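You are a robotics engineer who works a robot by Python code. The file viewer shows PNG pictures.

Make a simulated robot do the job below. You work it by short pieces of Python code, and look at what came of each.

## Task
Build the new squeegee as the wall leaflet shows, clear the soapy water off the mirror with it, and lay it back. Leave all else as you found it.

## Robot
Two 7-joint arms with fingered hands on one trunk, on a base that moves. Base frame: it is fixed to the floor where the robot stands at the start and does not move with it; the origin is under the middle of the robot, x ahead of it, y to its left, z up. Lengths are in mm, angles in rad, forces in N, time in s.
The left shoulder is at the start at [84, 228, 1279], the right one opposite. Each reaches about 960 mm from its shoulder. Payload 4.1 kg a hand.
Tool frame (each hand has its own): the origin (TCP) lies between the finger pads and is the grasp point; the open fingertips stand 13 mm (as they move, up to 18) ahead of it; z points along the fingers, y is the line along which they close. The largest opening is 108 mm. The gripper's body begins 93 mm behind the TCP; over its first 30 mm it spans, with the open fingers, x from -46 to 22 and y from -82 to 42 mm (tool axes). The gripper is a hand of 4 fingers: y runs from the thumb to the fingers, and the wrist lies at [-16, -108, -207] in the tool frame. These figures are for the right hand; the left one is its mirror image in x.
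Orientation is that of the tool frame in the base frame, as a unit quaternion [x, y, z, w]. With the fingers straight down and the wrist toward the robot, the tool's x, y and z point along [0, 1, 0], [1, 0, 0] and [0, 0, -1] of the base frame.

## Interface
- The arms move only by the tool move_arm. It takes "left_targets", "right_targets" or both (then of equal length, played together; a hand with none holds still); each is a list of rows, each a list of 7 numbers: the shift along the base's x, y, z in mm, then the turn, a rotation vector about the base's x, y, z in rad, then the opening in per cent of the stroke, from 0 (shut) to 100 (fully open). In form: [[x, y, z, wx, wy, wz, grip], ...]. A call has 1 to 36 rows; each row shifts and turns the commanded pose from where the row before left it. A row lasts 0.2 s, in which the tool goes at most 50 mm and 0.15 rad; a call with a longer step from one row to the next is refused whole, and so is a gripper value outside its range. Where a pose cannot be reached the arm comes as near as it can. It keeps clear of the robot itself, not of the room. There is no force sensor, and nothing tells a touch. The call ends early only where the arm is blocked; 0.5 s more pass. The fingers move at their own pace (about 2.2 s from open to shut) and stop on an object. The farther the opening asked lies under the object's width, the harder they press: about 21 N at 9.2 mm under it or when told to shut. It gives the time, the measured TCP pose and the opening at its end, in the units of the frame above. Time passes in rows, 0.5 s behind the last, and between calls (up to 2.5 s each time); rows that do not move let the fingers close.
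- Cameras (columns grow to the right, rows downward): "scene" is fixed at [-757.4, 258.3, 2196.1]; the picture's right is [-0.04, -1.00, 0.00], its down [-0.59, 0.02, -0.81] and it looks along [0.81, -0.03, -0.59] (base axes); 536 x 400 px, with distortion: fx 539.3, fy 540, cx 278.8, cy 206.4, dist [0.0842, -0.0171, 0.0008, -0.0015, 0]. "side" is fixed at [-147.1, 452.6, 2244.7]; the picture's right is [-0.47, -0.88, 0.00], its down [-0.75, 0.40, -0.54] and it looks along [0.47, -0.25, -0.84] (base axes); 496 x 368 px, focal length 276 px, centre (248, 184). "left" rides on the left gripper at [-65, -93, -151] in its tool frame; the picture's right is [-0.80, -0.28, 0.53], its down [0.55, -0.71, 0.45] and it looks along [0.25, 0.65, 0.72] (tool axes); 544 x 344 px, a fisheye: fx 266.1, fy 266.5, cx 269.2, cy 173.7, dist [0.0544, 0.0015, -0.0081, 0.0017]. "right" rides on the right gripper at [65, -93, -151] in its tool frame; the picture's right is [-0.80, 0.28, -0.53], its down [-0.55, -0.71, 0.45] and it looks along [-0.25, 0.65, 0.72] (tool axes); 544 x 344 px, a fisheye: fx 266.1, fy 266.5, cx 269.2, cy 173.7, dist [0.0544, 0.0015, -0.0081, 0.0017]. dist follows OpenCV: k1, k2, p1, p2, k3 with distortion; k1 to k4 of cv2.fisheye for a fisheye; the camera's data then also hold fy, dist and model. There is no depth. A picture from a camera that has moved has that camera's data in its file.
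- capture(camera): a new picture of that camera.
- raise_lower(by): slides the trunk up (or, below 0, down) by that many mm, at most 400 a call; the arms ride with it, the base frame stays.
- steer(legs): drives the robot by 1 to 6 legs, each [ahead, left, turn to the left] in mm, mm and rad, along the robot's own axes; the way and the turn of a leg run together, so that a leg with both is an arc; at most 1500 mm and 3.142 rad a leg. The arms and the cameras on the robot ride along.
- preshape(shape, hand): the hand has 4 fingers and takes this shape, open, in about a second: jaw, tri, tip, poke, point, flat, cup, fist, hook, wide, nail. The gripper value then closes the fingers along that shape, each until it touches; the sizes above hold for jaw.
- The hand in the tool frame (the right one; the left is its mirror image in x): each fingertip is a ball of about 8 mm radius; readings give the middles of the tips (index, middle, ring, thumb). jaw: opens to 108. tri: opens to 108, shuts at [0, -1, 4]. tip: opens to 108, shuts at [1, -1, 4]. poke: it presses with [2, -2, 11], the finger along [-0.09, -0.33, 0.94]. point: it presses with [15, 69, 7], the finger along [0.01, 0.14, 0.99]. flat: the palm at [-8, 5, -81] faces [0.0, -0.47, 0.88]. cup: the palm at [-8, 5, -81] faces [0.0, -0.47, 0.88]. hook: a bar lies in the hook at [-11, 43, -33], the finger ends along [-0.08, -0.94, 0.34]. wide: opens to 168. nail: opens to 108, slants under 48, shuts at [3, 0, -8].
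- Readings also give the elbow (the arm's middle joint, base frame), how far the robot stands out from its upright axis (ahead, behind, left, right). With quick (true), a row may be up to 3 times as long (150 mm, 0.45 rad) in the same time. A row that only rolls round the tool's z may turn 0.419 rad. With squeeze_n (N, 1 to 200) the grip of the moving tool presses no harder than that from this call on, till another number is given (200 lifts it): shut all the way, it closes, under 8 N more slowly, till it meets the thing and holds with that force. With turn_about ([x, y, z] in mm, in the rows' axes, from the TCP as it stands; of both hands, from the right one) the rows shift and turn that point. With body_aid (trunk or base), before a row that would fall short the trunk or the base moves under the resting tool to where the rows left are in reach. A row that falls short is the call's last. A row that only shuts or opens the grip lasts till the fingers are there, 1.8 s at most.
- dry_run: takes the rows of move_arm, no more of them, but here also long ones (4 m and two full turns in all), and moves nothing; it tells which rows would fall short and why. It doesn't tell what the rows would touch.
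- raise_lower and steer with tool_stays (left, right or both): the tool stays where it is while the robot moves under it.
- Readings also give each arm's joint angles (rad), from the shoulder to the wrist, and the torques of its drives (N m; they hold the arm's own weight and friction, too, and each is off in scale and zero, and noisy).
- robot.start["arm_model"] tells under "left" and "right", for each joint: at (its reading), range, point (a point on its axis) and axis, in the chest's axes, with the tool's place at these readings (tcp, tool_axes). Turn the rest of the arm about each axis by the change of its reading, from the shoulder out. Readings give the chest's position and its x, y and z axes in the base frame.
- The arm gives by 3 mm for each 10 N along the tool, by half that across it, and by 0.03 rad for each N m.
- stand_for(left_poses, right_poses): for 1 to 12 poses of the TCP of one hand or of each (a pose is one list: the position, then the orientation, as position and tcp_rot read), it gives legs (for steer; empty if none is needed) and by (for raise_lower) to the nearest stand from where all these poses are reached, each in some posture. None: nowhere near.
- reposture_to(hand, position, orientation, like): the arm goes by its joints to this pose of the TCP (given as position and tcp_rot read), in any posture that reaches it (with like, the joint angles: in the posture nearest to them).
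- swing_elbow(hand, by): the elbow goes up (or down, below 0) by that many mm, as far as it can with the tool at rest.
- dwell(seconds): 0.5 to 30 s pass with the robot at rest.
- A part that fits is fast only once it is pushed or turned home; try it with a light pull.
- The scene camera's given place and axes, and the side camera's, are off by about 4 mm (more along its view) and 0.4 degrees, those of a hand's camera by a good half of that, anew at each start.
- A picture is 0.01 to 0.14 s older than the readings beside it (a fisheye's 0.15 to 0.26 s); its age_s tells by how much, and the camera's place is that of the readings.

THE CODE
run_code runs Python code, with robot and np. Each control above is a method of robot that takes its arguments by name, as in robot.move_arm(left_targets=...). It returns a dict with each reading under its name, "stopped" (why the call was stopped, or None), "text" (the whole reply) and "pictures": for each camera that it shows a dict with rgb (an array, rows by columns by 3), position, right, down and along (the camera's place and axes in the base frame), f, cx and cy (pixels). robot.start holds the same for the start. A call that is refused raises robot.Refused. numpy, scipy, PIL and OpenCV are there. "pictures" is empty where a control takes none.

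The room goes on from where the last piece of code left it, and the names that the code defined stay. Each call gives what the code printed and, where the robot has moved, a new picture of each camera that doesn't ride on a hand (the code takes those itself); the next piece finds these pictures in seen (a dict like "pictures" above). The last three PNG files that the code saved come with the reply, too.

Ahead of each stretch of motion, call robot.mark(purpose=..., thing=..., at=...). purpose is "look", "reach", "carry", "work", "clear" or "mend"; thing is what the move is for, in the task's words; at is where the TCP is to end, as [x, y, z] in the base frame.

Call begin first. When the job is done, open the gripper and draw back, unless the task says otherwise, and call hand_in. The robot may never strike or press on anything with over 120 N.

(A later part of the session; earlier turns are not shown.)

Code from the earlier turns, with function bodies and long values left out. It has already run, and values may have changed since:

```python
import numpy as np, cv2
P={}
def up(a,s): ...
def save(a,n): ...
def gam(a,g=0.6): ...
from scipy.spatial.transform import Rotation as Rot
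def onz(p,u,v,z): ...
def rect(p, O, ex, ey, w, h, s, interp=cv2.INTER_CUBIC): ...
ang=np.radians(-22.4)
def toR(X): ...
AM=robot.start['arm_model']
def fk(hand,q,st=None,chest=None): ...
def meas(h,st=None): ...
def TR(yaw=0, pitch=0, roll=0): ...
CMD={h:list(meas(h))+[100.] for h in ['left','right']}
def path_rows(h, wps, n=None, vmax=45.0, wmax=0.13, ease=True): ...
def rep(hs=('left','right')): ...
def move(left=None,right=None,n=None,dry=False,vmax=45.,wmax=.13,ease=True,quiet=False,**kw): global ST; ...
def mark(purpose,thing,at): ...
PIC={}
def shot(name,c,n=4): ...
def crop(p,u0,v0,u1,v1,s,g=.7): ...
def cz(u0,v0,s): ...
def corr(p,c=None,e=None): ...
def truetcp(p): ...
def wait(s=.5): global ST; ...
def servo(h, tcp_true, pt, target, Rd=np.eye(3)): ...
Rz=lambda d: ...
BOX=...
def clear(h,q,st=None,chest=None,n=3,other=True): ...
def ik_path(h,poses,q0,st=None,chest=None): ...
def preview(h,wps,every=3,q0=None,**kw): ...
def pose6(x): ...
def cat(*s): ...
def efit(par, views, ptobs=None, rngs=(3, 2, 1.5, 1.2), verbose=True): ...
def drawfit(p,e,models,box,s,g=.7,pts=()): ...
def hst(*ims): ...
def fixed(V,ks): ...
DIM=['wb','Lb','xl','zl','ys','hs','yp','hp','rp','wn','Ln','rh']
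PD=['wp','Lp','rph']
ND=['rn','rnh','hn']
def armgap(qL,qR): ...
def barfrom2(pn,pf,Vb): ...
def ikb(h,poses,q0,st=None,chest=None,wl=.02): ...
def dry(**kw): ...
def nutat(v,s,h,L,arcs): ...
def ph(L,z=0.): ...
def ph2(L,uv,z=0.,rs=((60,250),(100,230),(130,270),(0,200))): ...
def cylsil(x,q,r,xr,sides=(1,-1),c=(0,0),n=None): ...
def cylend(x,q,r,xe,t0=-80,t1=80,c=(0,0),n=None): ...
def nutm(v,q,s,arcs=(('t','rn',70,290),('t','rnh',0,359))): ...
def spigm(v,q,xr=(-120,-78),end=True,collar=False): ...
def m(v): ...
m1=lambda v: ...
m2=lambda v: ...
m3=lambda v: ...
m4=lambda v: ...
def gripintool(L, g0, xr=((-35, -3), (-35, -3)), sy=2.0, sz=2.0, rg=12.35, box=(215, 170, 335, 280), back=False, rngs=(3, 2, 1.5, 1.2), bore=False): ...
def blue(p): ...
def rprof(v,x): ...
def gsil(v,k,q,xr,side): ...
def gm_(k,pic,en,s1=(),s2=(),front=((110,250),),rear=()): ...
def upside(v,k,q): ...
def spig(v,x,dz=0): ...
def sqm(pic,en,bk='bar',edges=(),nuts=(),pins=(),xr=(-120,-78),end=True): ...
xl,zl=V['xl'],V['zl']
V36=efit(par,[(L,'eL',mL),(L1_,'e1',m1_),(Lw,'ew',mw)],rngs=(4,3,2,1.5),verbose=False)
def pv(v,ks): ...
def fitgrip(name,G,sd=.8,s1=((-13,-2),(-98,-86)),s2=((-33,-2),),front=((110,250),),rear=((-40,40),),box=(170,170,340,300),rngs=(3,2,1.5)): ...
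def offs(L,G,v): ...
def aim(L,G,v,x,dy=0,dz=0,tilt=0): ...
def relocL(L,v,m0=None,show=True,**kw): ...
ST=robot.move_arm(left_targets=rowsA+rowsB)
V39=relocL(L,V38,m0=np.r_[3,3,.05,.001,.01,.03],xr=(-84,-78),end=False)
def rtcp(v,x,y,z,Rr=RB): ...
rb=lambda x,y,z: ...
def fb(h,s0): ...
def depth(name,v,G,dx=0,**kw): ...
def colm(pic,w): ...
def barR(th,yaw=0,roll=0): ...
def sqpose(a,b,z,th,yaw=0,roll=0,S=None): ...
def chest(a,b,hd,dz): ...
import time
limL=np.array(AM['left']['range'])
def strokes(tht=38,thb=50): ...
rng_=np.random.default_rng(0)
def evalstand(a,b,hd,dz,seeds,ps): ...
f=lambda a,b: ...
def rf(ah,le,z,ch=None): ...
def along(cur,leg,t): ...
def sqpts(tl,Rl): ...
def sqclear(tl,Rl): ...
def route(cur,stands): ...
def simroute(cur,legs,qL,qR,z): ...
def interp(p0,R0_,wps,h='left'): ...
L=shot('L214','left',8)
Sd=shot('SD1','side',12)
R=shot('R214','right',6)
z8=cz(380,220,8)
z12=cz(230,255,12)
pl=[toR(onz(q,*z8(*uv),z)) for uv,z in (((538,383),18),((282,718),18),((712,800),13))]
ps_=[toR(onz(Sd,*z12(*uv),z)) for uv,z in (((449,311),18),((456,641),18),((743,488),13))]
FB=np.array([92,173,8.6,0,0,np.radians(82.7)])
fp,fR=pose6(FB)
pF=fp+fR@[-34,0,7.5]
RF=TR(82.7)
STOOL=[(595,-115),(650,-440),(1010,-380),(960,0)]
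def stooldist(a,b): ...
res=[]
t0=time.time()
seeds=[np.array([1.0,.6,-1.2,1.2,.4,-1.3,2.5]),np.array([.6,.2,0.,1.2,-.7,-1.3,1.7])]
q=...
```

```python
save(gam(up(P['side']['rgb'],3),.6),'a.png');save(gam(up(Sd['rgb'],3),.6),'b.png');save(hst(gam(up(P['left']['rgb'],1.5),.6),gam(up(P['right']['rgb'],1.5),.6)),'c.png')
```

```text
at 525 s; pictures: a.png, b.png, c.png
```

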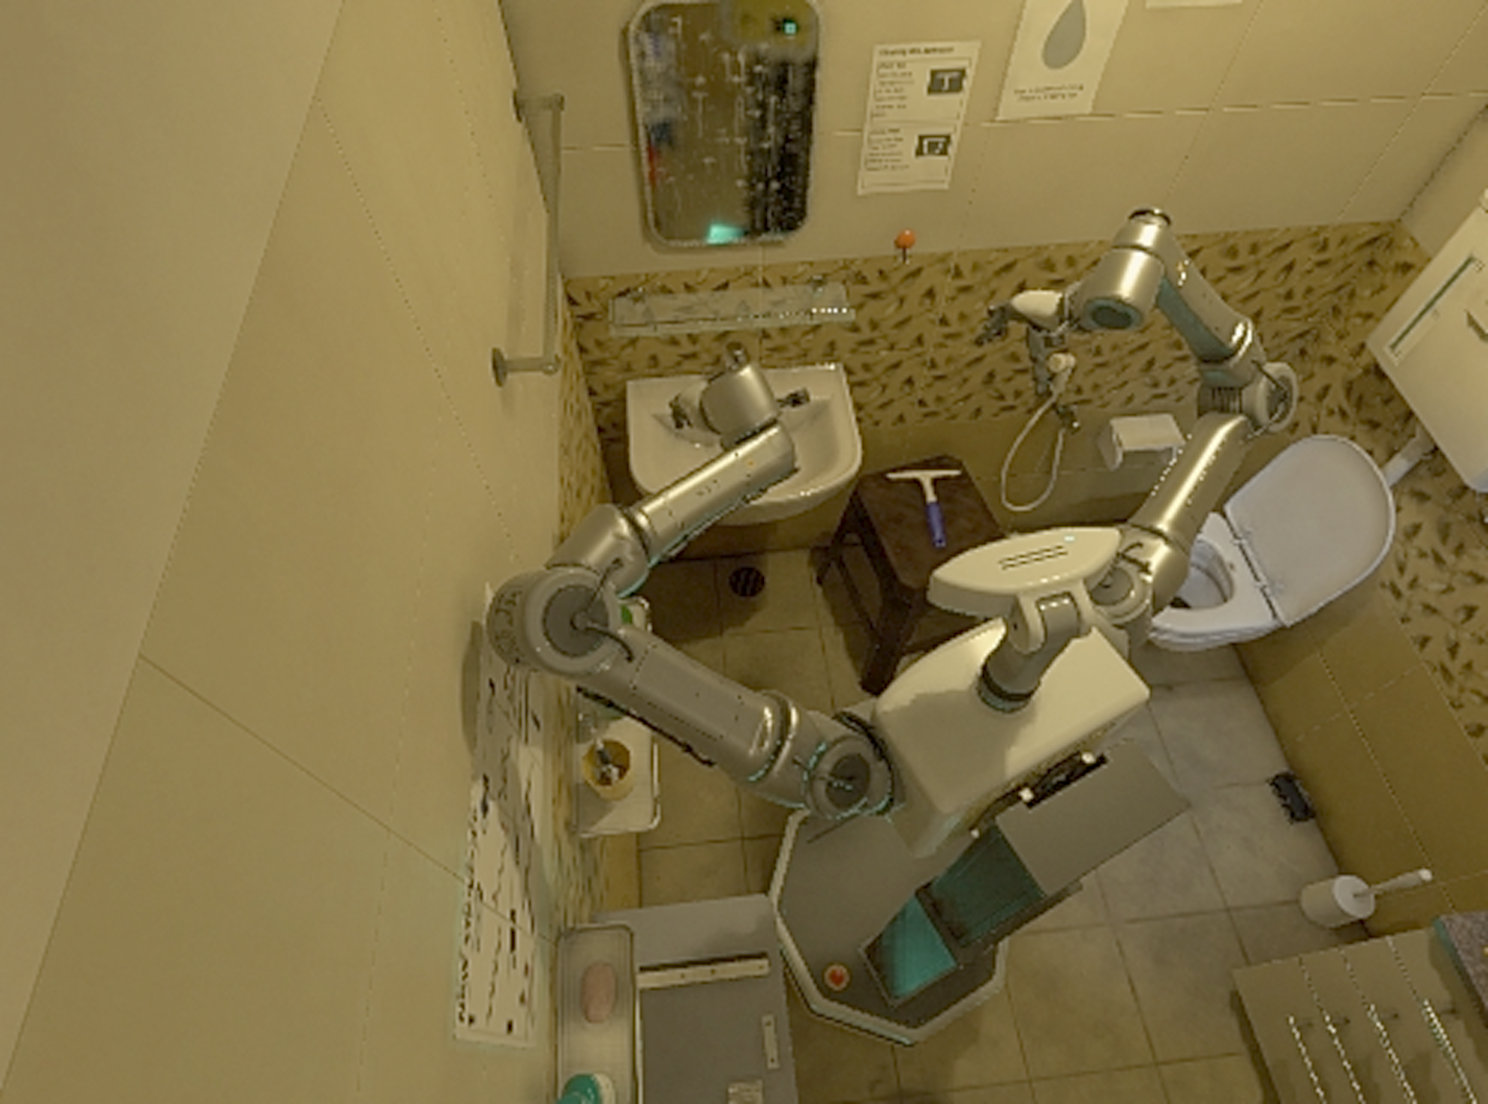

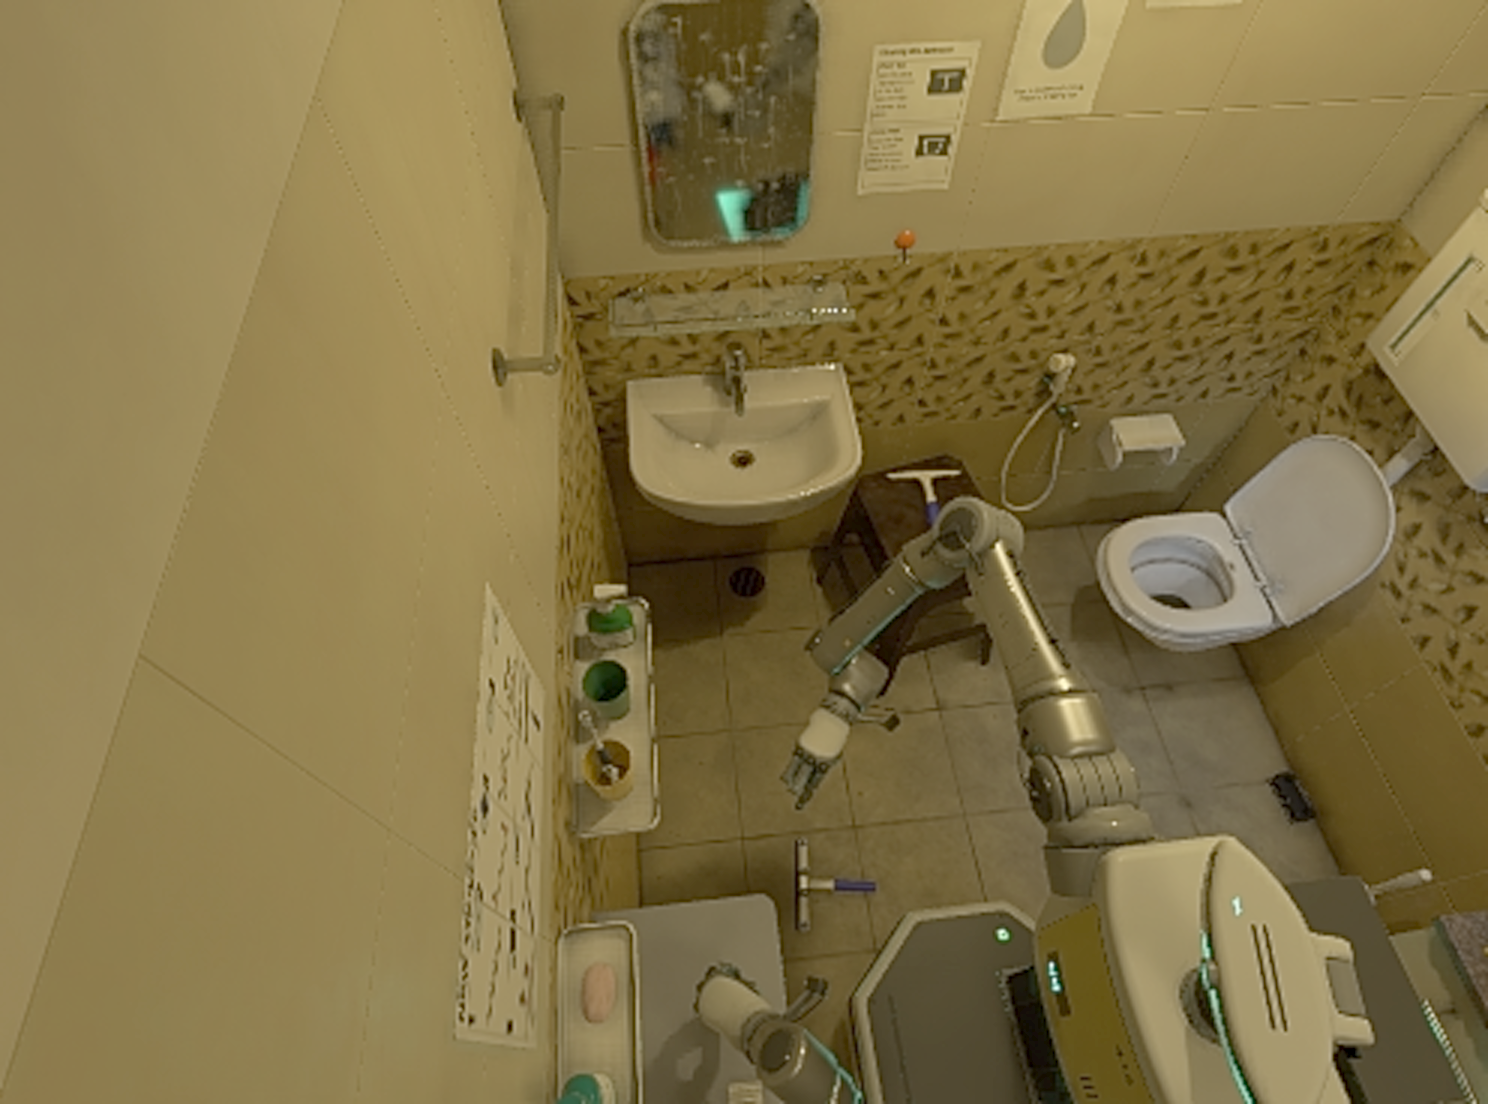

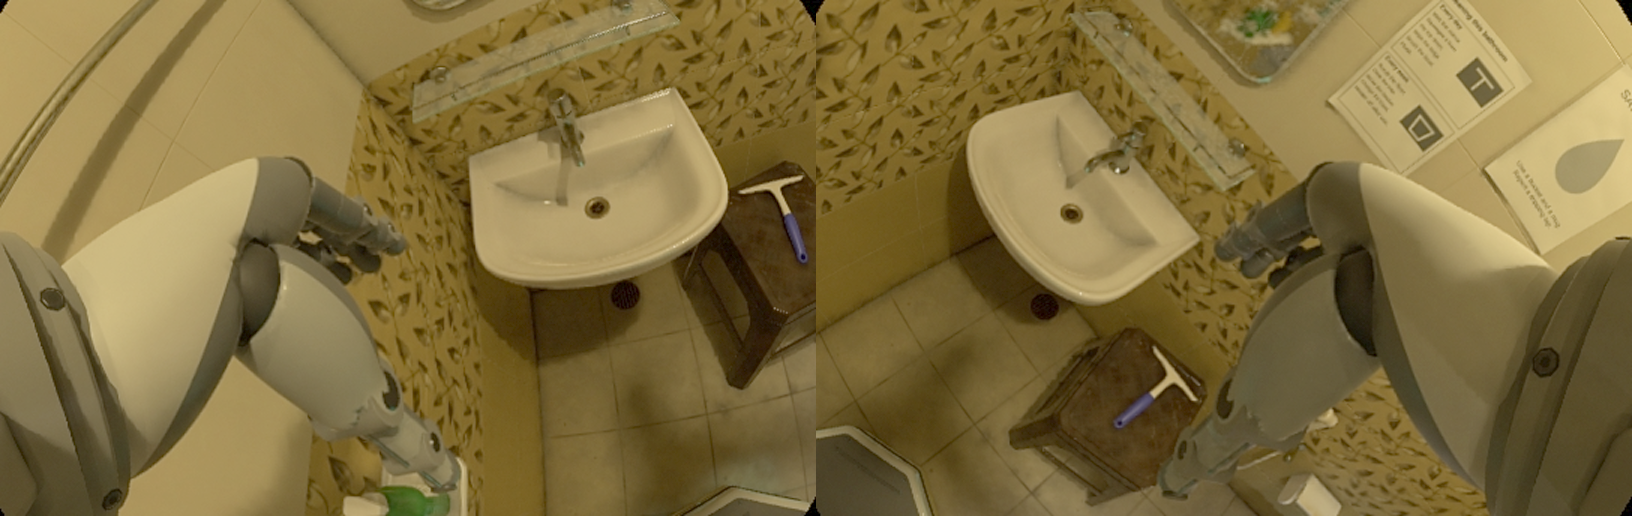

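```python
S0=P['side'];z3=cz(0,0,3)
for n,uv,z in (('cab base',(1237,968),0),('cab base',(1270,1100),0),('cab top',(1435,922),850),('cab top',(1435,922),750),('toilet',(1098,560),400),('toilet',(1170,648),380),('brush',(1310,905),0),('bar0',(641,976),808),('bar0',(768,963),808),('stool leg',(875,695),0),('stool leg2',(985,662),0)):
    print(n,toR(onz(S0,*z3(*uv),z)).round())
BOX['cabinet']=([-900,-1210,0],[-180,-740,900]);BOX['toilet']=([380,-1210,0],[800,-640,450]);BOX['lid']=([380,-1210,400],[800,-1000,1400]);BOX['rwall']=([-2000,-1500,0],[1200,-1210,2500])
```

```text
cab base [-200. -853.    0.]
cab base [-466. -816.    0.]
cab top [-209. -726.  850.]
cab top [-202. -804.  750.]
toilet [ 744. -672.  400.]
toilet [ 488. -778.  380.]
brush [  -80. -1096.     0.]
bar0 [-159.  510.  808.]
bar0 [-160.  312.  808.]
stool leg [ 588. -104.    0.]
stool leg2 [ 659. -447.    0.]
at 525 s; pictures: none, as the robot has not moved
```

```python
BOX['cabinet']=([-900,-1210,0],[-195,-790,900]);BOX['toilet']=([470,-1210,0],[870,-660,450])
wr=[(rf(400,-330,1150),TR(50,-50),100)]
oR=preview('right',wr,every=3);qRc=oR[-1][0];qLc=np.array(ST['left_joint angles']);print(armgap(qLc,qRc))
for S_,dz in [((200,-420,75),-540),((200,-420,85),-560),((170,-430,70),-540),((170,-430,70),-600),((220,-420,80),-600)]:
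    ch=chest(*S_,dz);tl,Rl,_,_=fk('left',qLc,chest=ch)
    ps=interp(tl,Rl,[(pF+[0,0,90],RF,0),(pF,RF,0)]);o=ik_path('left',ps,qLc,chest=ch)
    print(S_,dz,'err',round(max(e for q,e in o),3),o[-1][0].round(2).tolist(),'margin',np.min([np.minimum(q-limL[:,0],limL[:,1]-q) for q,e in o],0).round(2).tolist(),min(clear('left',q,chest=ch,n=3)[i] for q,e in o[:-5] for i in range(3)),clear('right',qRc,chest=ch,n=2),round(stooldist(*S_[:2])))
```

```text
0 [0.03, 1.62, -0.91, 1.82, -2.5, -0.94, -2.71] err 0.001 [ 324.  -48. 1239.] [(213, 'palm', 'cupshelf'), (220, 'palm', 'table'), (240, 'palm', 'cups')]
3 [0.04, 1.9, -0.84, 2.04, -2.3, -0.93, -2.7] err 0.000 [ 310.  -49. 1348.] [(227, 'palm', 'cupshelf'), (232, 'palm', 'cups'), (253, 'flange', 'cupshelf')]
6 [0.1, 2.22, -0.8, 2.16, -2.11, -1.0, -2.61] err 0.000 [ 260.  -59. 1458.] [(226, 'palm', 'cups'), (260, 'flange', 'cups'), (267, 'wrist', 'cups')]
7 [0.12, 2.26, -0.8, 2.17, -2.09, -1.01, -2.59] err 0.000 [ 250.  -63. 1473.] [(227, 'palm', 'cups'), (260, 'flange', 'cups'), (271, 'wrist', 'cups')]
[(291, 'cam', 'palm'), (330, 'wrist', 'palm')]
(200, -420, 75) -540 err 0.001 [0.71, 0.43, -1.6, 1.19, 0.75, -1.52, 2.94] margin [1.6, 0.83, 0.72, 0.43, 2.07, 0.27, 0.0] (153, 'elbow', 'table') [(132, 'palm', 'basin'), (141, 'wrist', 'stool')] 440
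(200, -420, 85) -560 err 0.0 [0.81, 0.26, -1.67, 1.09, 0.77, -1.53, 2.85] margin [1.59, 0.66, 0.73, 0.48, 2.05, 0.26, 0.08] (169, 'elbow', 'table') [(99, 'wrist', 'basin'), (101, 'flange', 'basin')] 440
(170, -430, 70) -540 err 0.001 [0.66, 0.45, -1.5, 1.18, 0.73, -1.56, 2.94] margin [1.59, 0.85, 0.73, 0.42, 2.09, 0.23, 0.0] (135, 'palm', 'stool') [(141, 'wrist', 'stool'), (149, 'cam', 'stool')] 472
(170, -430, 70) -600 err 0.002 [0.66, 0.55, -1.4, 1.43, 0.71, -1.73, 2.96] margin [1.59, 0.95, 0.73, 0.38, 2.06, 0.08, 0.0] (135, 'palm', 'stool') [(81, 'wrist', 'stool'), (89, 'cam', 'stool')] 472
(220, -420, 80) -600 err 0.001 [0.81, 0.49, -1.62, 1.4, 0.79, -1.63, 2.95] margin [1.59, 0.89, 0.73, 0.42, 2.0, 0.2, 0.0] (179, 'elbow', 'table') [(81, 'wrist', 'stool'), (89, 'cam', 'stool')] 421
at 525 s; pictures: none, as the robot has not moved
```

```python
limR=np.array(AM['right']['range']);print(robot.start['right_joint angles'],robot.start['left_joint angles'],limR.round(2).tolist())
chF=chest(200,-420,85,-560);out=[]
for ah,le,z,yw,pt in [(480,-300,1130,20,-55),(450,-260,1150,25,-55),(430,-300,1150,10,-55),(480,-250,1100,25,-45)]:
    pz=(rf(ah,le,z),TR(yw,pt))
    for k in range(10):
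        q0=np.array([rng_.uniform(-.3,1),rng_.uniform(0,.8),rng_.uniform(-1,1),2.,rng_.uniform(-2.8,2.8),rng_.uniform(-1,1),rng_.uniform(-2.8,2.8)])
        q,e=ikb('right',[pz]*4,q0)[-1]
        if e<.004:
            el=fk('right',q)[2][3];out.append((round(float(np.minimum(q-limR[:,0],limR[:,1]-q).min()),2),(ah,le,z,yw,pt),q.round(2).tolist(),toR(el).round().tolist(),clear('right',q,chest=chF,n=1),round(float(np.abs(q-ST['right_joint angles']).max()),1)))
for r in sorted(out,key=lambda r:r[3][2]): print(r)
```

```text
[1.3, 1.511, -0.326, 1.915, -1.525, 1.857, -2.405] [2.435, 1.215, -1.817, 2.218, 1.681, -1.199, 1.452] [[-1.15, 2.97], [-0.4, 2.57], [-2.57, 2.57], [0.03, 2.51], [-2.86, 2.86], [-2.01, 2.01], [-3.0, 3.0]]
(0.11, (480, -300, 1130, 20, -55), [0.19, 0.01, 0.88, 2.4, -1.97, 1.4, 2.53], [-37.0, 19.0, 873.0], [(-40, 'fore2', 'stool')], 5.2)
(0.08, (480, -250, 1100, 25, -45), [0.14, 0.1, 0.67, 2.44, -2.09, 1.45, 2.67], [-5.0, 5.0, 873.0], [(-40, 'fore2', 'stool')], 5.4)
(0.01, (450, -260, 1150, 25, -55), [0.1, 0.15, 0.75, 2.5, -1.92, 1.32, 2.72], [16.0, -12.0, 874.0], [(-40, 'fore2', 'stool')], 5.4)
(0.12, (480, -300, 1130, 20, -55), [0.02, 0.24, 0.68, 2.39, -1.95, 1.12, 2.68], [49.0, -44.0, 878.0], [(-60, 'elbow', 'stool')], 5.4)
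(0.0, (450, -260, 1150, 25, -55), [-0.29, 1.03, 0.43, 2.51, -2.23, 0.47, -2.77], [274.0, -130.0, 1061.0], [(-60, 'elbow', 'stool')], 1.4)
(0.0, (450, -260, 1150, 25, -55), [-0.29, 1.03, 0.43, 2.51, -2.23, 0.47, -2.77], [274.0, -130.0, 1061.0], [(-60, 'elbow', 'stool')], 1.4)
(0.09, (480, -300, 1130, 20, -55), [-0.32, 1.05, 0.4, 2.43, -2.36, 0.4, -2.68], [279.0, -135.0, 1071.0], [(-60, 'elbow', 'stool')], 1.3)
(0.06, (480, -250, 1100, 25, -45), [-0.14, 1.1, 0.23, 2.45, -2.32, 0.61, -2.68], [286.0, -80.0, 1076.0], [(-60, 'elbow', 'stool')], 1.6)
(0.08, (480, -300, 1130, 20, -55), [-0.37, 1.24, -0.06, 2.44, -0.7, -0.39, 1.76], [302.0, -131.0, 1125.0], [(-13, 'elbow', 'stool')], 4.5)
(0.08, (480, -300, 1130, 20, -55), [-0.37, 1.25, -0.06, 2.44, -0.71, -0.39, 1.77], [302.0, -131.0, 1126.0], [(-12, 'elbow', 'stool')], 4.5)
(0.08, (480, -300, 1130, 20, -55), [-0.37, 1.25, -0.06, 2.44, -0.7, -0.39, 1.77], [302.0, -131.0, 1126.0], [(-12, 'elbow', 'stool')], 4.5)
(0.11, (480, -300, 1130, 20, -55), [-0.39, 1.39, -0.07, 2.4, -0.92, -0.44, 2.08], [316.0, -119.0, 1175.0], [(15, 'wrist', 'stool')], 4.8)
(0.03, (480, -250, 1100, 25, -45), [-0.04, 1.57, -0.51, 2.48, -0.7, -0.56, 1.96], [324.0, -49.0, 1227.0], [(21, 'wrist', 'stool')], 4.7)
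(0.04, (480, -250, 1100, 25, -45), [-0.03, 1.57, -0.52, 2.48, -0.71, -0.57, 1.97], [324.0, -48.0, 1229.0], [(21, 'wrist', 'stool')], 4.7)
(0.03, (480, -250, 1100, 25, -45), [-0.03, 1.57, -0.51, 2.48, -0.71, -0.57, 1.96], [324.0, -49.0, 1229.0], [(21, 'wrist', 'stool')], 4.7)
(0.04, (480, -250, 1100, 25, -45), [-0.03, 1.58, -0.52, 2.48, -0.71, -0.57, 1.97], [324.0, -48.0, 1230.0], [(21, 'wrist', 'stool')], 4.7)
(0.04, (480, -250, 1100, 25, -45), [-0.03, 1.58, -0.52, 2.48, -0.71, -0.57, 1.97], [324.0, -48.0, 1230.0], [(21, 'wrist', 'stool')], 4.7)
(0.03, (450, -260, 1150, 25, -55), [-0.45, 1.6, -0.07, 2.49, -1.05, -0.56, 2.31], [324.0, -98.0, 1251.0], [(46, 'wrist', 'stool')], 5.0)
(0.03, (450, -260, 1150, 25, -55), [-0.45, 1.6, -0.07, 2.49, -1.05, -0.56, 2.32], [324.0, -98.0, 1252.0], [(46, 'wrist', 'stool')], 5.0)
(0.03, (450, -260, 1150, 25, -55), [-0.45, 1.6, -0.07, 2.49, -1.05, -0.56, 2.32], [324.0, -97.0, 1253.0], [(47, 'wrist', 'stool')], 5.0)
(0.03, (450, -260, 1150, 25, -55), [-0.45, 1.61, -0.07, 2.49, -1.06, -0.57, 2.33], [324.0, -97.0, 1255.0], [(47, 'wrist', 'stool')], 5.0)
(0.03, (450, -260, 1150, 25, -55), [-0.46, 1.64, -0.07, 2.48, -1.08, -0.59, 2.36], [324.0, -93.0, 1265.0], [(49, 'wrist', 'stool')], 5.1)
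at 525 s; pictures: none, as the robot has not moved
```

```python
wr=[(rf(390,-300,1140),TR(50,-50),100)]
oR=preview('right',wr,every=9);qRc=oR[-1][0];print(armgap(qLc,qRc),dry(right=wr))
SF=(215,-410,88);dzF=-560
ch=chest(*SF,dzF);tl,Rl,_,_=fk('left',qLc,chest=ch)
ps=interp(tl,Rl,[(pF+[0,0,90],RF,0),(pF,RF,0)]);o=ik_path('left',ps,qLc,chest=ch)
print('err',round(max(e for q,e in o),3),o[-1][0].round(2).tolist(),'margin',np.min([np.minimum(q-limL[:,0],limL[:,1]-q) for q,e in o],0).round(2).tolist(),min(clear('left',q,chest=ch,n=1)[0] for q,e in o[:-5]),[clear('right',qRc,chest=chest(*SF,d),n=1) for d in (0,-200,-400,-560)],round(stooldist(*SF[:2])))
cur=ST['robot x, y, heading'];legs=route(cur,[(-150,-390,90),SF]);print(legs)
c=cur
for leg in legs:
    for t in np.linspace(0,1,5):
        x,y,h=along(c,leg,t);chh=(np.array([x,y,1244]),Rz(np.degrees(h)));ab=toR(np.array([x,y,0]))[:2]
        print(ab.round(),clear('left',qLc,chest=chh,n=1),clear('right',qRc,chest=chh,n=1),'to squeegee',round(min(np.linalg.norm(ab-p) for p in ([66,-9],[-15,185]))))
    c=(x,y,h)
```

```text
0 [0.03, 1.62, -0.91, 1.83, -2.5, -0.93, -2.71] err 0.001 [ 324.  -48. 1239.] [(214, 'palm', 'cupshelf'), (219, 'palm', 'table'), (241, 'palm', 'cups')]
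7 [0.11, 2.23, -0.79, 2.26, -2.04, -0.94, -2.69] err 0.001 [ 256.  -61. 1464.] [(236, 'palm', 'cups'), (270, 'flange', 'cups'), (275, 'wrist', 'cups')]
[(261, 'cam', 'palm'), (302, 'wrist', 'palm')] every row is in reach
err 0.0 [0.81, 0.24, -1.68, 1.09, 0.75, -1.54, 2.84] margin [1.59, 0.64, 0.73, 0.48, 2.07, 0.26, 0.1] (172, 'elbow', 'table') [[(265, 'elbow', 'fwall')], [(172, 'flange', 'basin')], [(65, 'wrist', 'basin')], [(65, 'wrist', 'basin')]] 424
[[-242.58540999100632, -149.7521473562459, -0.01415742565183331], [-13.627517406180456, -365.31200331165866, -0.03490658503988664]]
[-301. -148.] [(91, 'palm', 'soapshelf')] [(238, 'palm', 'cups')] to squeegee 393
[-263. -209.] [(136, 'palm', 'table')] [(299, 'palm', 'cups')] to squeegee 385
[-225. -269.] [(138, 'palm', 'table')] [(360, 'palm', 'cups')] to squeegee 390
[-188. -329.] [(157, 'palm', 'table')] [(422, 'palm', 'cups')] to squeegee 409
[-150. -390.] [(192, 'palm', 'table')] [(483, 'palm', 'cups')] to squeegee 438
[-150. -390.] [(192, 'palm', 'table')] [(483, 'palm', 'cups')] to squeegee 438
[ -59. -394.] [(215, 'palm', 'table')] [(436, 'wrist', 'basin')] to squeegee 405
[  33. -398.] [(269, 'palm', 'table')] [(395, 'wrist', 'basin')] to squeegee 391
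[ 124. -404.] [(300, 'palm', 'cupshelf')] [(346, 'wrist', 'glass')] to squeegee 399
[ 215. -410.] [(308, 'palm', 'cupshelf')] [(265, 'elbow', 'fwall')] to squeegee 428
at 525 s; pictures: scene, side
```

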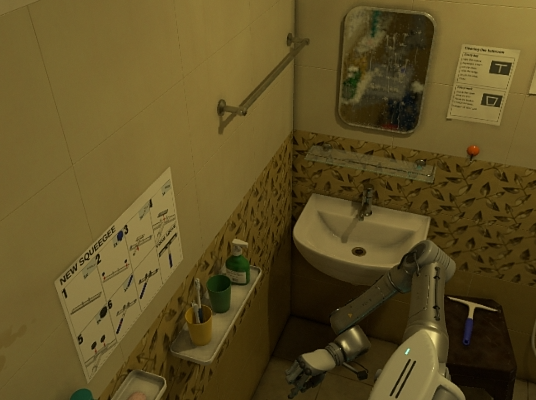

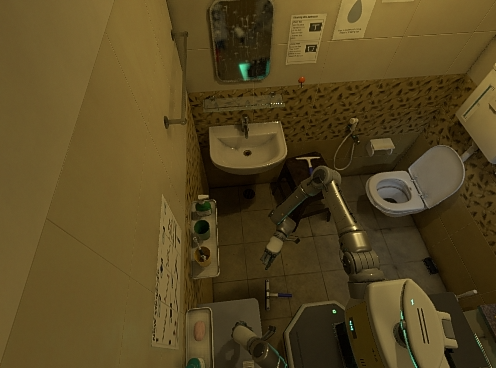

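```python
SF=(200,-415,86)
mark('mend','the fallen new squeegee',pF)
move(right=wr,left=[(None,None,34)])
legs=route(ST['robot x, y, heading'],[(-150,-395,89),SF])
ST=robot.steer(legs=legs);print(ST['stopped'],ST['robot x, y, heading'])
def sync():
    for h in('left','right'):
        p,R=meas(h);CMD[h]=[p,R,CMD[h][2]]
def where():
    x,y,h=ST['robot x, y, heading'];print('stand',toR(np.array([x,y,0]))[:2].round(),round(np.degrees(h-ang),1),'chest z',ST['chest position'][2],ST['trunk travel left (down, up)'])
sync();where();rep(['left','right'])
for d in (0,-200,-400,-560):
    chh=(np.array(ST['chest position'])+[0,0,d],np.array(ST['chest axes']).T);print(d,clear('left',ST['left_joint angles'],chest=chh,n=2),clear('right',ST['right_joint angles'],chest=chh,n=2))
```

```text
rows 8 clock 528.1
left pos [-191.2  364.2  885.4] err [-1.2 -0.8 -4.6] rot err mrad [ 0.2 -1.4  8.1] gap 34.6 elbow [-625.6  309.4 1208.2] q [1.395, 0.55, -1.84, 2.012, 0.387, -0.829, 1.89]
   tips [[-9.3, 25.5, 3.7], [10.1, 26.3, 5.0], [28.1, 27.2, 1.0], [2.4, -26.0, 2.9]] tq [20.53, 5.09, 8.92, 1.04, -1.09, 0.3, 0.04]
right pos [  -2.4  248.5 1141. ] err [-0.5  0.6  1. ] rot err mrad [ 1.3 -2.8  2.7] gap 0.1 elbow [ 251.9  -64.9 1465.4] q [0.164, 2.243, -0.829, 2.269, -2.053, -0.941, -2.679]
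   tips [[3.3, -0.5, 2.9], [-9.9, -3.7, -50.5], [-27.1, -7.9, -59.1], [5.7, -4.5, -43.6]] tq [5.36, 14.43, 4.86, -1.04, 0.99, -1.16, 0.08]
None [35.1, -461.3, 1.109]
stand [ 208. -413.] 85.9 chest z 1243.2 [-750.0, 190.0]
left pos [355.1  86.9 886.4] err [0. 0. 0.] rot err mrad [0. 0. 0.] gap 34.6 elbow [ -80.5   70.  1208.1] q [1.395, 0.548, -1.84, 2.012, 0.389, -0.829, 1.89]
   tips [[-9.3, 25.5, 3.7], [10.1, 26.3, 5.0], [28.1, 27.2, 1.0], [2.4, -26.0, 2.9]] tq [20.53, 5.49, 8.79, 1.6, -1.06, 0.26, 0.08]
right pos [ 535.9  -43.7 1140. ] err [0. 0. 0.] rot err mrad [0. 0. 0.] gap 0.1 elbow [ 765.  -378.4 1462.1] q [0.164, 2.241, -0.829, 2.267, -2.054, -0.941, -2.679]
   tips [[3.3, -0.5, 2.9], [-9.9, -3.7, -50.5], [-27.1, -7.9, -59.1], [5.7, -4.5, -43.6]] tq [5.95, 14.85, 5.26, -0.47, 1.09, -1.1, 0.02]
0 [(315, 'palm', 'cupshelf'), (342, 'palm', 'cups')] [(274, 'elbow', 'fwall'), (279, 'wrist', 'glass')]
-200 [(226, 'elbow', 'table'), (230, 'fore1', 'table')] [(181, 'flange', 'basin'), (191, 'palm', 'basin')]
-400 [(159, 'elbow', 'table'), (161, 'upper', 'table')] [(89, 'wrist', 'basin'), (94, 'fore2', 'basin')]
-560 [(164, 'elbow', 'table'), (190, 'upper', 'table')] [(89, 'wrist', 'basin'), (94, 'fore2', 'basin')]
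at 533 s; pictures: scene, side
```

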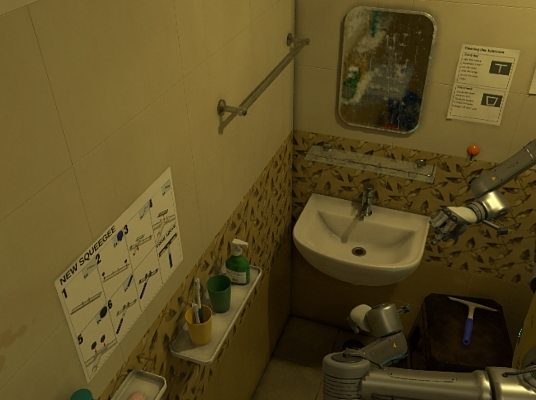

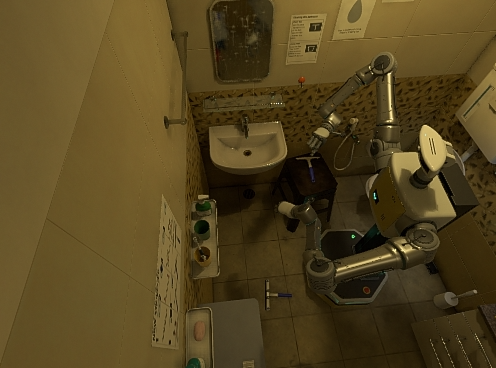

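```python
ST=robot.raise_lower(by=-400);print(ST['stopped'])
ST=robot.raise_lower(by=-160);print(ST['stopped'])
sync();where();rep(['left','right'])
wl=[(pF+[0,0,75],RF,34)]
o=preview('left',wl,every=3)
print(robot.dry_run(left_targets=path_rows('left',wl+[(pF,RF,34)])[0])['text'])
```

```text
None
None
stand [ 208. -413.] 85.9 chest z 682.4 [-190.0, 750.0]
left pos [354.9  87.6 327.1] err [0. 0. 0.] rot err mrad [0. 0. 0.] gap 34.6 elbow [-80.8  68.9 651.9] q [1.395, 0.548, -1.841, 2.007, 0.389, -0.826, 1.89]
   tips [[-9.3, 25.5, 3.7], [10.1, 26.3, 5.0], [28.1, 27.2, 1.0], [2.4, -26.0, 2.9]] tq [20.5, 4.47, 8.63, 0.95, -1.07, 0.29, 0.05]
right pos [534.4 -43.1 582.1] err [0. 0. 0.] rot err mrad [0. 0. 0.] gap 0.1 elbow [ 763.7 -376.8  903.5] q [0.166, 2.236, -0.827, 2.265, -2.056, -0.935, -2.676]
   tips [[3.3, -0.5, 2.9], [-9.9, -3.7, -50.5], [-27.1, -7.9, -59.1], [5.7, -4.5, -43.6]] tq [5.38, 14.51, 5.0, -1.12, 0.93, -1.1, 0.05]
0 [1.39, 0.54, -1.84, 2.0, 0.4, -0.86, 1.92] err 0.000 [-80.  65. 644.] [(167, 'elbow', 'table'), (194, 'upper', 'table'), (206, 'fore1', 'table')]
3 [1.28, 0.54, -1.84, 2.02, 0.37, -1.14, 2.14] err 0.000 [-92.  55. 605.] [(188, 'elbow', 'table'), (223, 'upper', 'table'), (235, 'fore1', 'table')]
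6 [1.18, 0.52, -1.82, 1.98, 0.41, -1.38, 2.35] err 0.000 [-97.  42. 566.] [(216, 'elbow', 'table'), (256, 'upper', 'table'), (267, 'cam', 'stool')]
9 [1.08, 0.49, -1.78, 1.89, 0.51, -1.56, 2.55] err 0.000 [-98.  26. 529.] [(245, 'palm', 'floor'), (248, 'elbow', 'table'), (284, 'flange', 'floor')]
12 [0.99, 0.46, -1.72, 1.74, 0.62, -1.67, 2.73] err 0.000 [-96.   8. 496.] [(203, 'palm', 'floor'), (242, 'flange', 'floor'), (280, 'elbow', 'table')]
15 [0.9, 0.42, -1.64, 1.53, 0.75, -1.72, 2.87] err 0.000 [-89.  -9. 467.] [(161, 'palm', 'floor'), (198, 'flange', 'floor'), (244, 'cam', 'floor')]
17 [0.88, 0.4, -1.6, 1.42, 0.8, -1.72, 2.92] err 0.001 [-83. -16. 457.] [(144, 'palm', 'floor'), (180, 'flange', 'floor'), (224, 'cam', 'floor')]
every row is in reach
left fingertips at the last pose, as now bent (base frame): [[116.0, 115.0, 10.0], [106.0, 99.0, 9.0], [96.0, 84.0, 13.0], [156.0, 80.0, 11.0]]
at 540 s; pictures: scene, side
```

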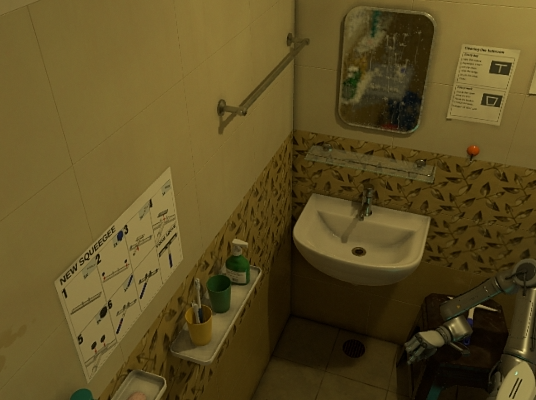

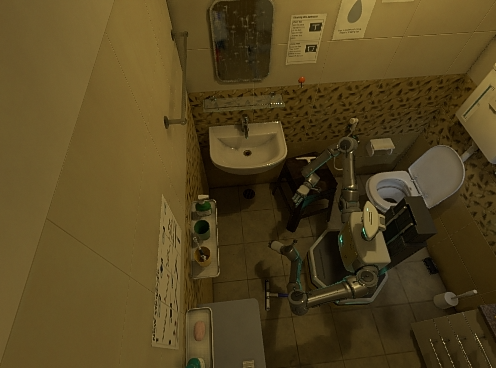

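```python
move(left=wl)
wait(.5)
L=shot('L215','left',8);save(up(gam(L['rgb'],.6),2),'a.png')
print(toR(onz(corr(L),272,172,0)))
```

```text
rows 18 clock 545.2
left pos [ 88.9 138.4  90.2] err [ 1.2 -0.9 -0.9] rot err mrad [ 4.4 -0.8 -2.5] gap 34.6 elbow [-83.7 -16.8 453.9] q [0.866, 0.398, -1.59, 1.428, 0.782, -1.735, 2.92]
   tips [[-9.3, 25.5, 3.7], [10.1, 26.3, 5.0], [28.1, 27.2, 1.0], [2.4, -26.0, 2.9]] tq [19.41, 2.67, 6.28, 2.8, -0.87, -0.73, 0.08]
[-36.4 138.8   0. ]
at 546 s; pictures: scene, side, a.png
```

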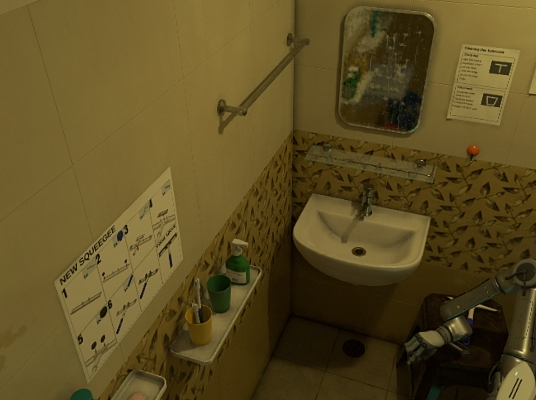

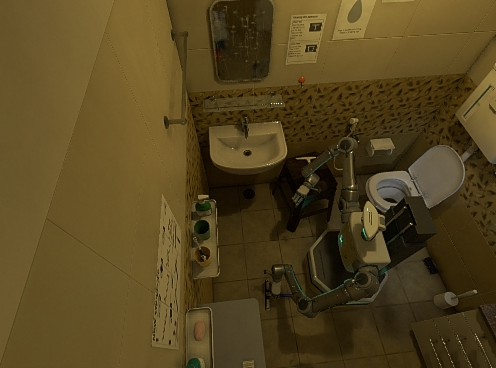

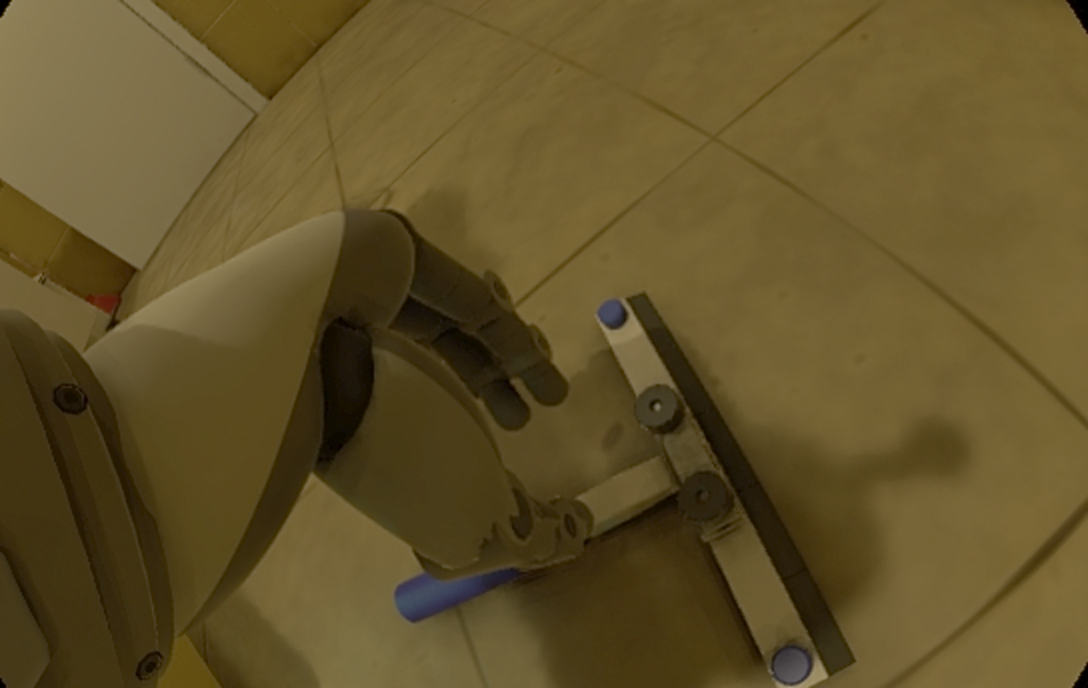

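```python
KS=DIM+PD+ND+['hnut','rs','ysp','zs','xs']
def fitsq(L,g,edges,nuts=((1,90,270),(-1,90,270)),pins=(1,-1),sg=np.r_[3,3,3,.01,.03,.03],rngs=(4,3,2,1.5),box=(180,130,460,344),s=5,grip_=None,eL=None):
    m0=sqm(L,'eL',edges=edges,nuts=nuts,pins=pins,xr=None)
    def m(v):
        S=[m0(v)]
        if grip_:
            q=corr(L,None,v['eL']);S+=[cylsil(v['bar'],q,12.,grip_,c=(.1,4.5)),cylend(v['bar'],q,11.2,-179.6,-60,60,c=(.1,4.5))]
        return cat(*S)
    par=dict(eL=(np.zeros(6) if eL is None else eL,np.full(6,1e-5)),bar=(g,sg),**fixed(V36,KS))
    w=efit(par,[(L,'eL',m)],rngs=rngs,verbose=False);pv(w,['bar'])
    tp,Rt=truetcp(L);p_,R_=pose6(w['bar']);S=(Rt.T@(p_-tp),Rt.T@R_)
    print('in tool',S[0].round(1).tolist(),'x',S[1][:,0].round(3).tolist(),'y',S[1][:,1].round(3).tolist())
    return w,S,drawfit(L,w['eL'],[m(w)[0]],box,s,g=.55)
q=corr(L);pf=toR(onz(q,612/2,312/2,18.1));pn=toR(onz(q,791/2,665/2,18.1));print(pn,pf,np.linalg.norm(pf-pn))
g=barfrom2(pn,pf,{'bar':FB.copy()})['bar']
EF=[((xl,-105,-zl),(xl,105,-zl)),((-10.05,42,0),(-10.05,88,0)),((-10.05,-45,0),(-10.05,-88,0)),((10.05,42,0),(10.05,88,0)),((10.05,-45,0),(10.05,-88,0))]
VF,SF_,im=fitsq(L,g,EF,grip_=(-170,-135));save(im,'a.png')
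# neck's near side, drawn in the plane y=-8 of the bar frame
ims=[]
for k,w in (('L204',V36),('L207',V39),('L201',V36)):
    p_,R_=pose6(w['bar']);pic=corr(PIC[k],None,V36['e1']) if k=='L201' else corr(PIC[k])
    I=gam(rect(pic,p_+R_@[-85,-8,20],R_[:,0],-R_[:,2],90,32,12),.7).copy()
    for z in range(-10,21,5): cv2.line(I,(0,int((20-z)*12)),(30,int((20-z)*12)),(0,255,0) if z else (255,0,0),1)
    for x in range(-80,1,10): cv2.line(I,(int((x+85)*12),0),(int((x+85)*12),20),(0,255,0),1)
    ims.append(I)
save(np.vstack(ims),'b.png')
```

```text
[189.2 159.2  18.1] [ -5.  185.1  18.1] 195.8514764687601
bar [89.31, 171.69, 7.52, -0.55, 0.66, 82.52]; 
in tool [-31.6, 4.0, 83.6] x [-1.0, -0.002, 0.018] y [-0.002, 1.0, 0.003]
at 546 s; pictures: a.png, b.png
```

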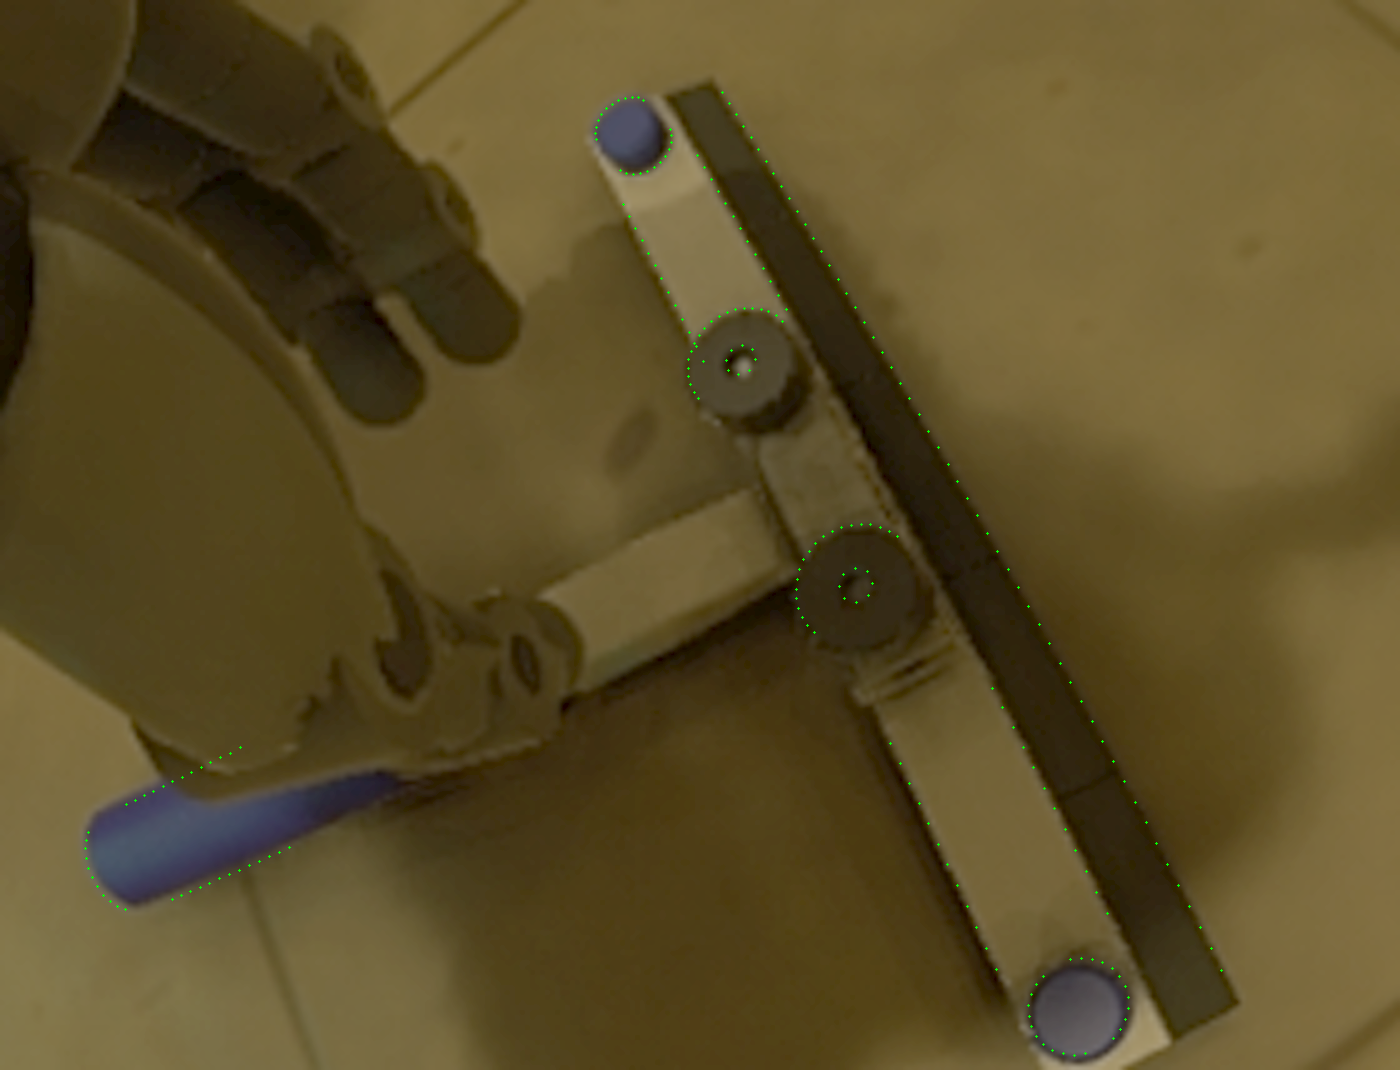

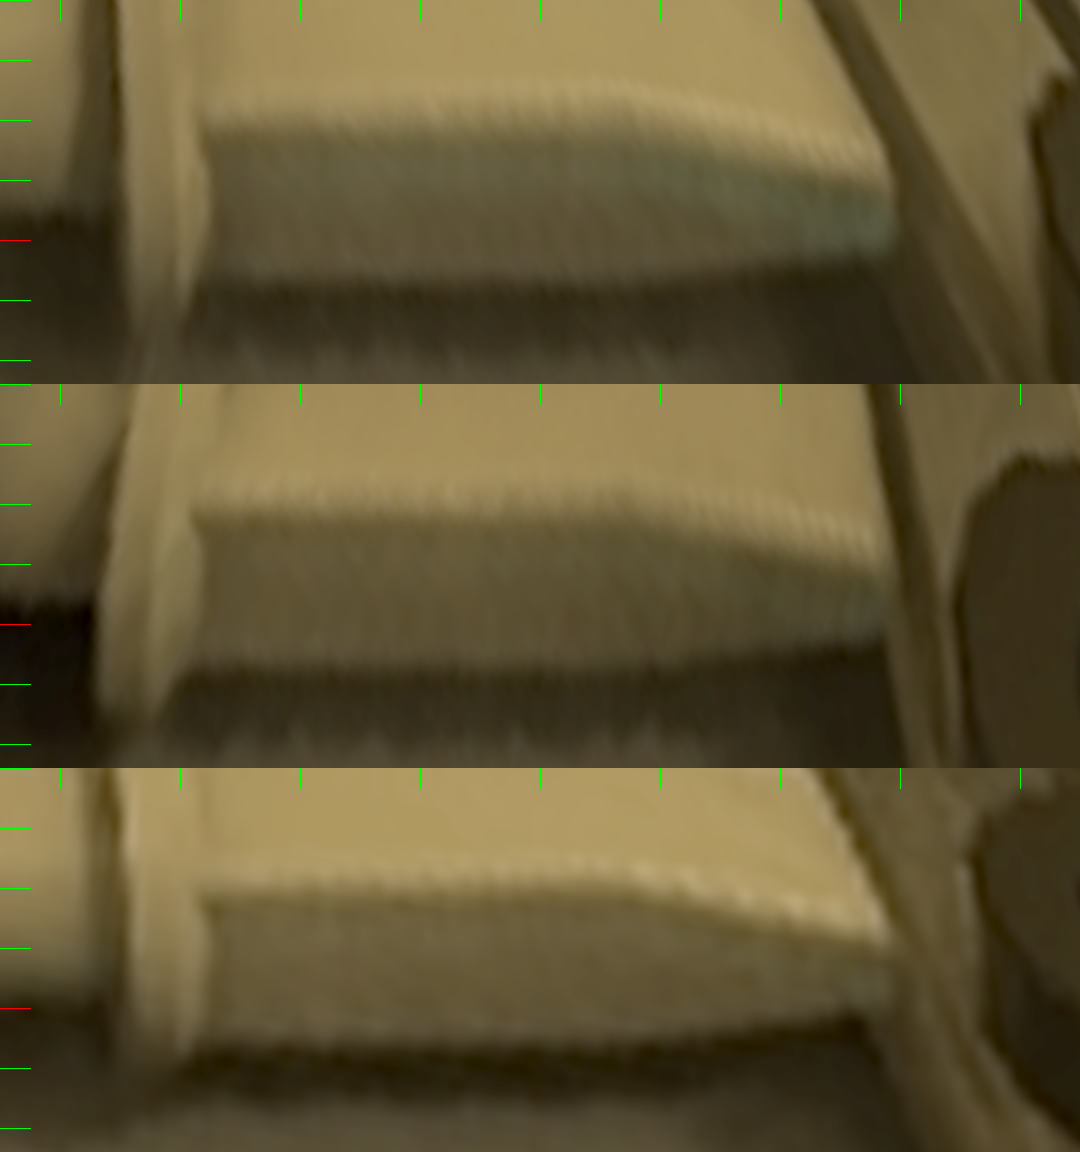

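```python
def aimsq(L,w,pt,tilt=0):
    tp,Rt=truetcp(L);p,R=pose6(w['bar']);Rw=R@np.diag([-1.,1,-1])@Rot.from_rotvec([0,np.radians(tilt),0]).as_matrix()
    return servo('left',tp,tp,p+R@pt,Rw@Rt.T)
VF['bar'][3:]=[0,0,VF['bar'][5]]
p1,R1_=aimsq(L,VF,[-33.5,0,34],-3);print(toR(R1_[:,0]).round(3).tolist())
move(left=[(p1,R1_,28)],vmax=20)
wait(.5)
L=shot('L216','left',8)
VF2,SF_,im=fitsq(L,VF['bar'],EF,pins=(1,),grip_=(-170,-150),box=(160,110,460,344),s=4);save(im,'a.png')
```

```text
[-0.129, -0.991, -0.048]
rows 3 clock 546.8
left pos [ 83.6 138.5  41.4] err [ 0.4  0.2 -0.2] rot err mrad [-0.9  1.3  2.1] gap 31.6 elbow [-66.9 -36.8 431.9] q [0.806, 0.339, -1.63, 1.272, 0.7, -1.618, 2.92]
   tips [[-8.8, 23.6, 3.6], [10.1, 23.3, 4.3], [27.5, 24.1, 1.2], [1.6, -22.8, 3.5]] tq [18.76, 1.5, 5.49, 2.68, -0.94, -0.68, 0.04]
bar [89.14, 171.46, 6.6, -0.19, 0.65, 82.61]; 
in tool [-30.2, -0.2, 36.8] x [-0.998, -0.002, 0.062] y [-0.002, 1.0, -0.002]
at 547 s; pictures: scene, side, a.png
```

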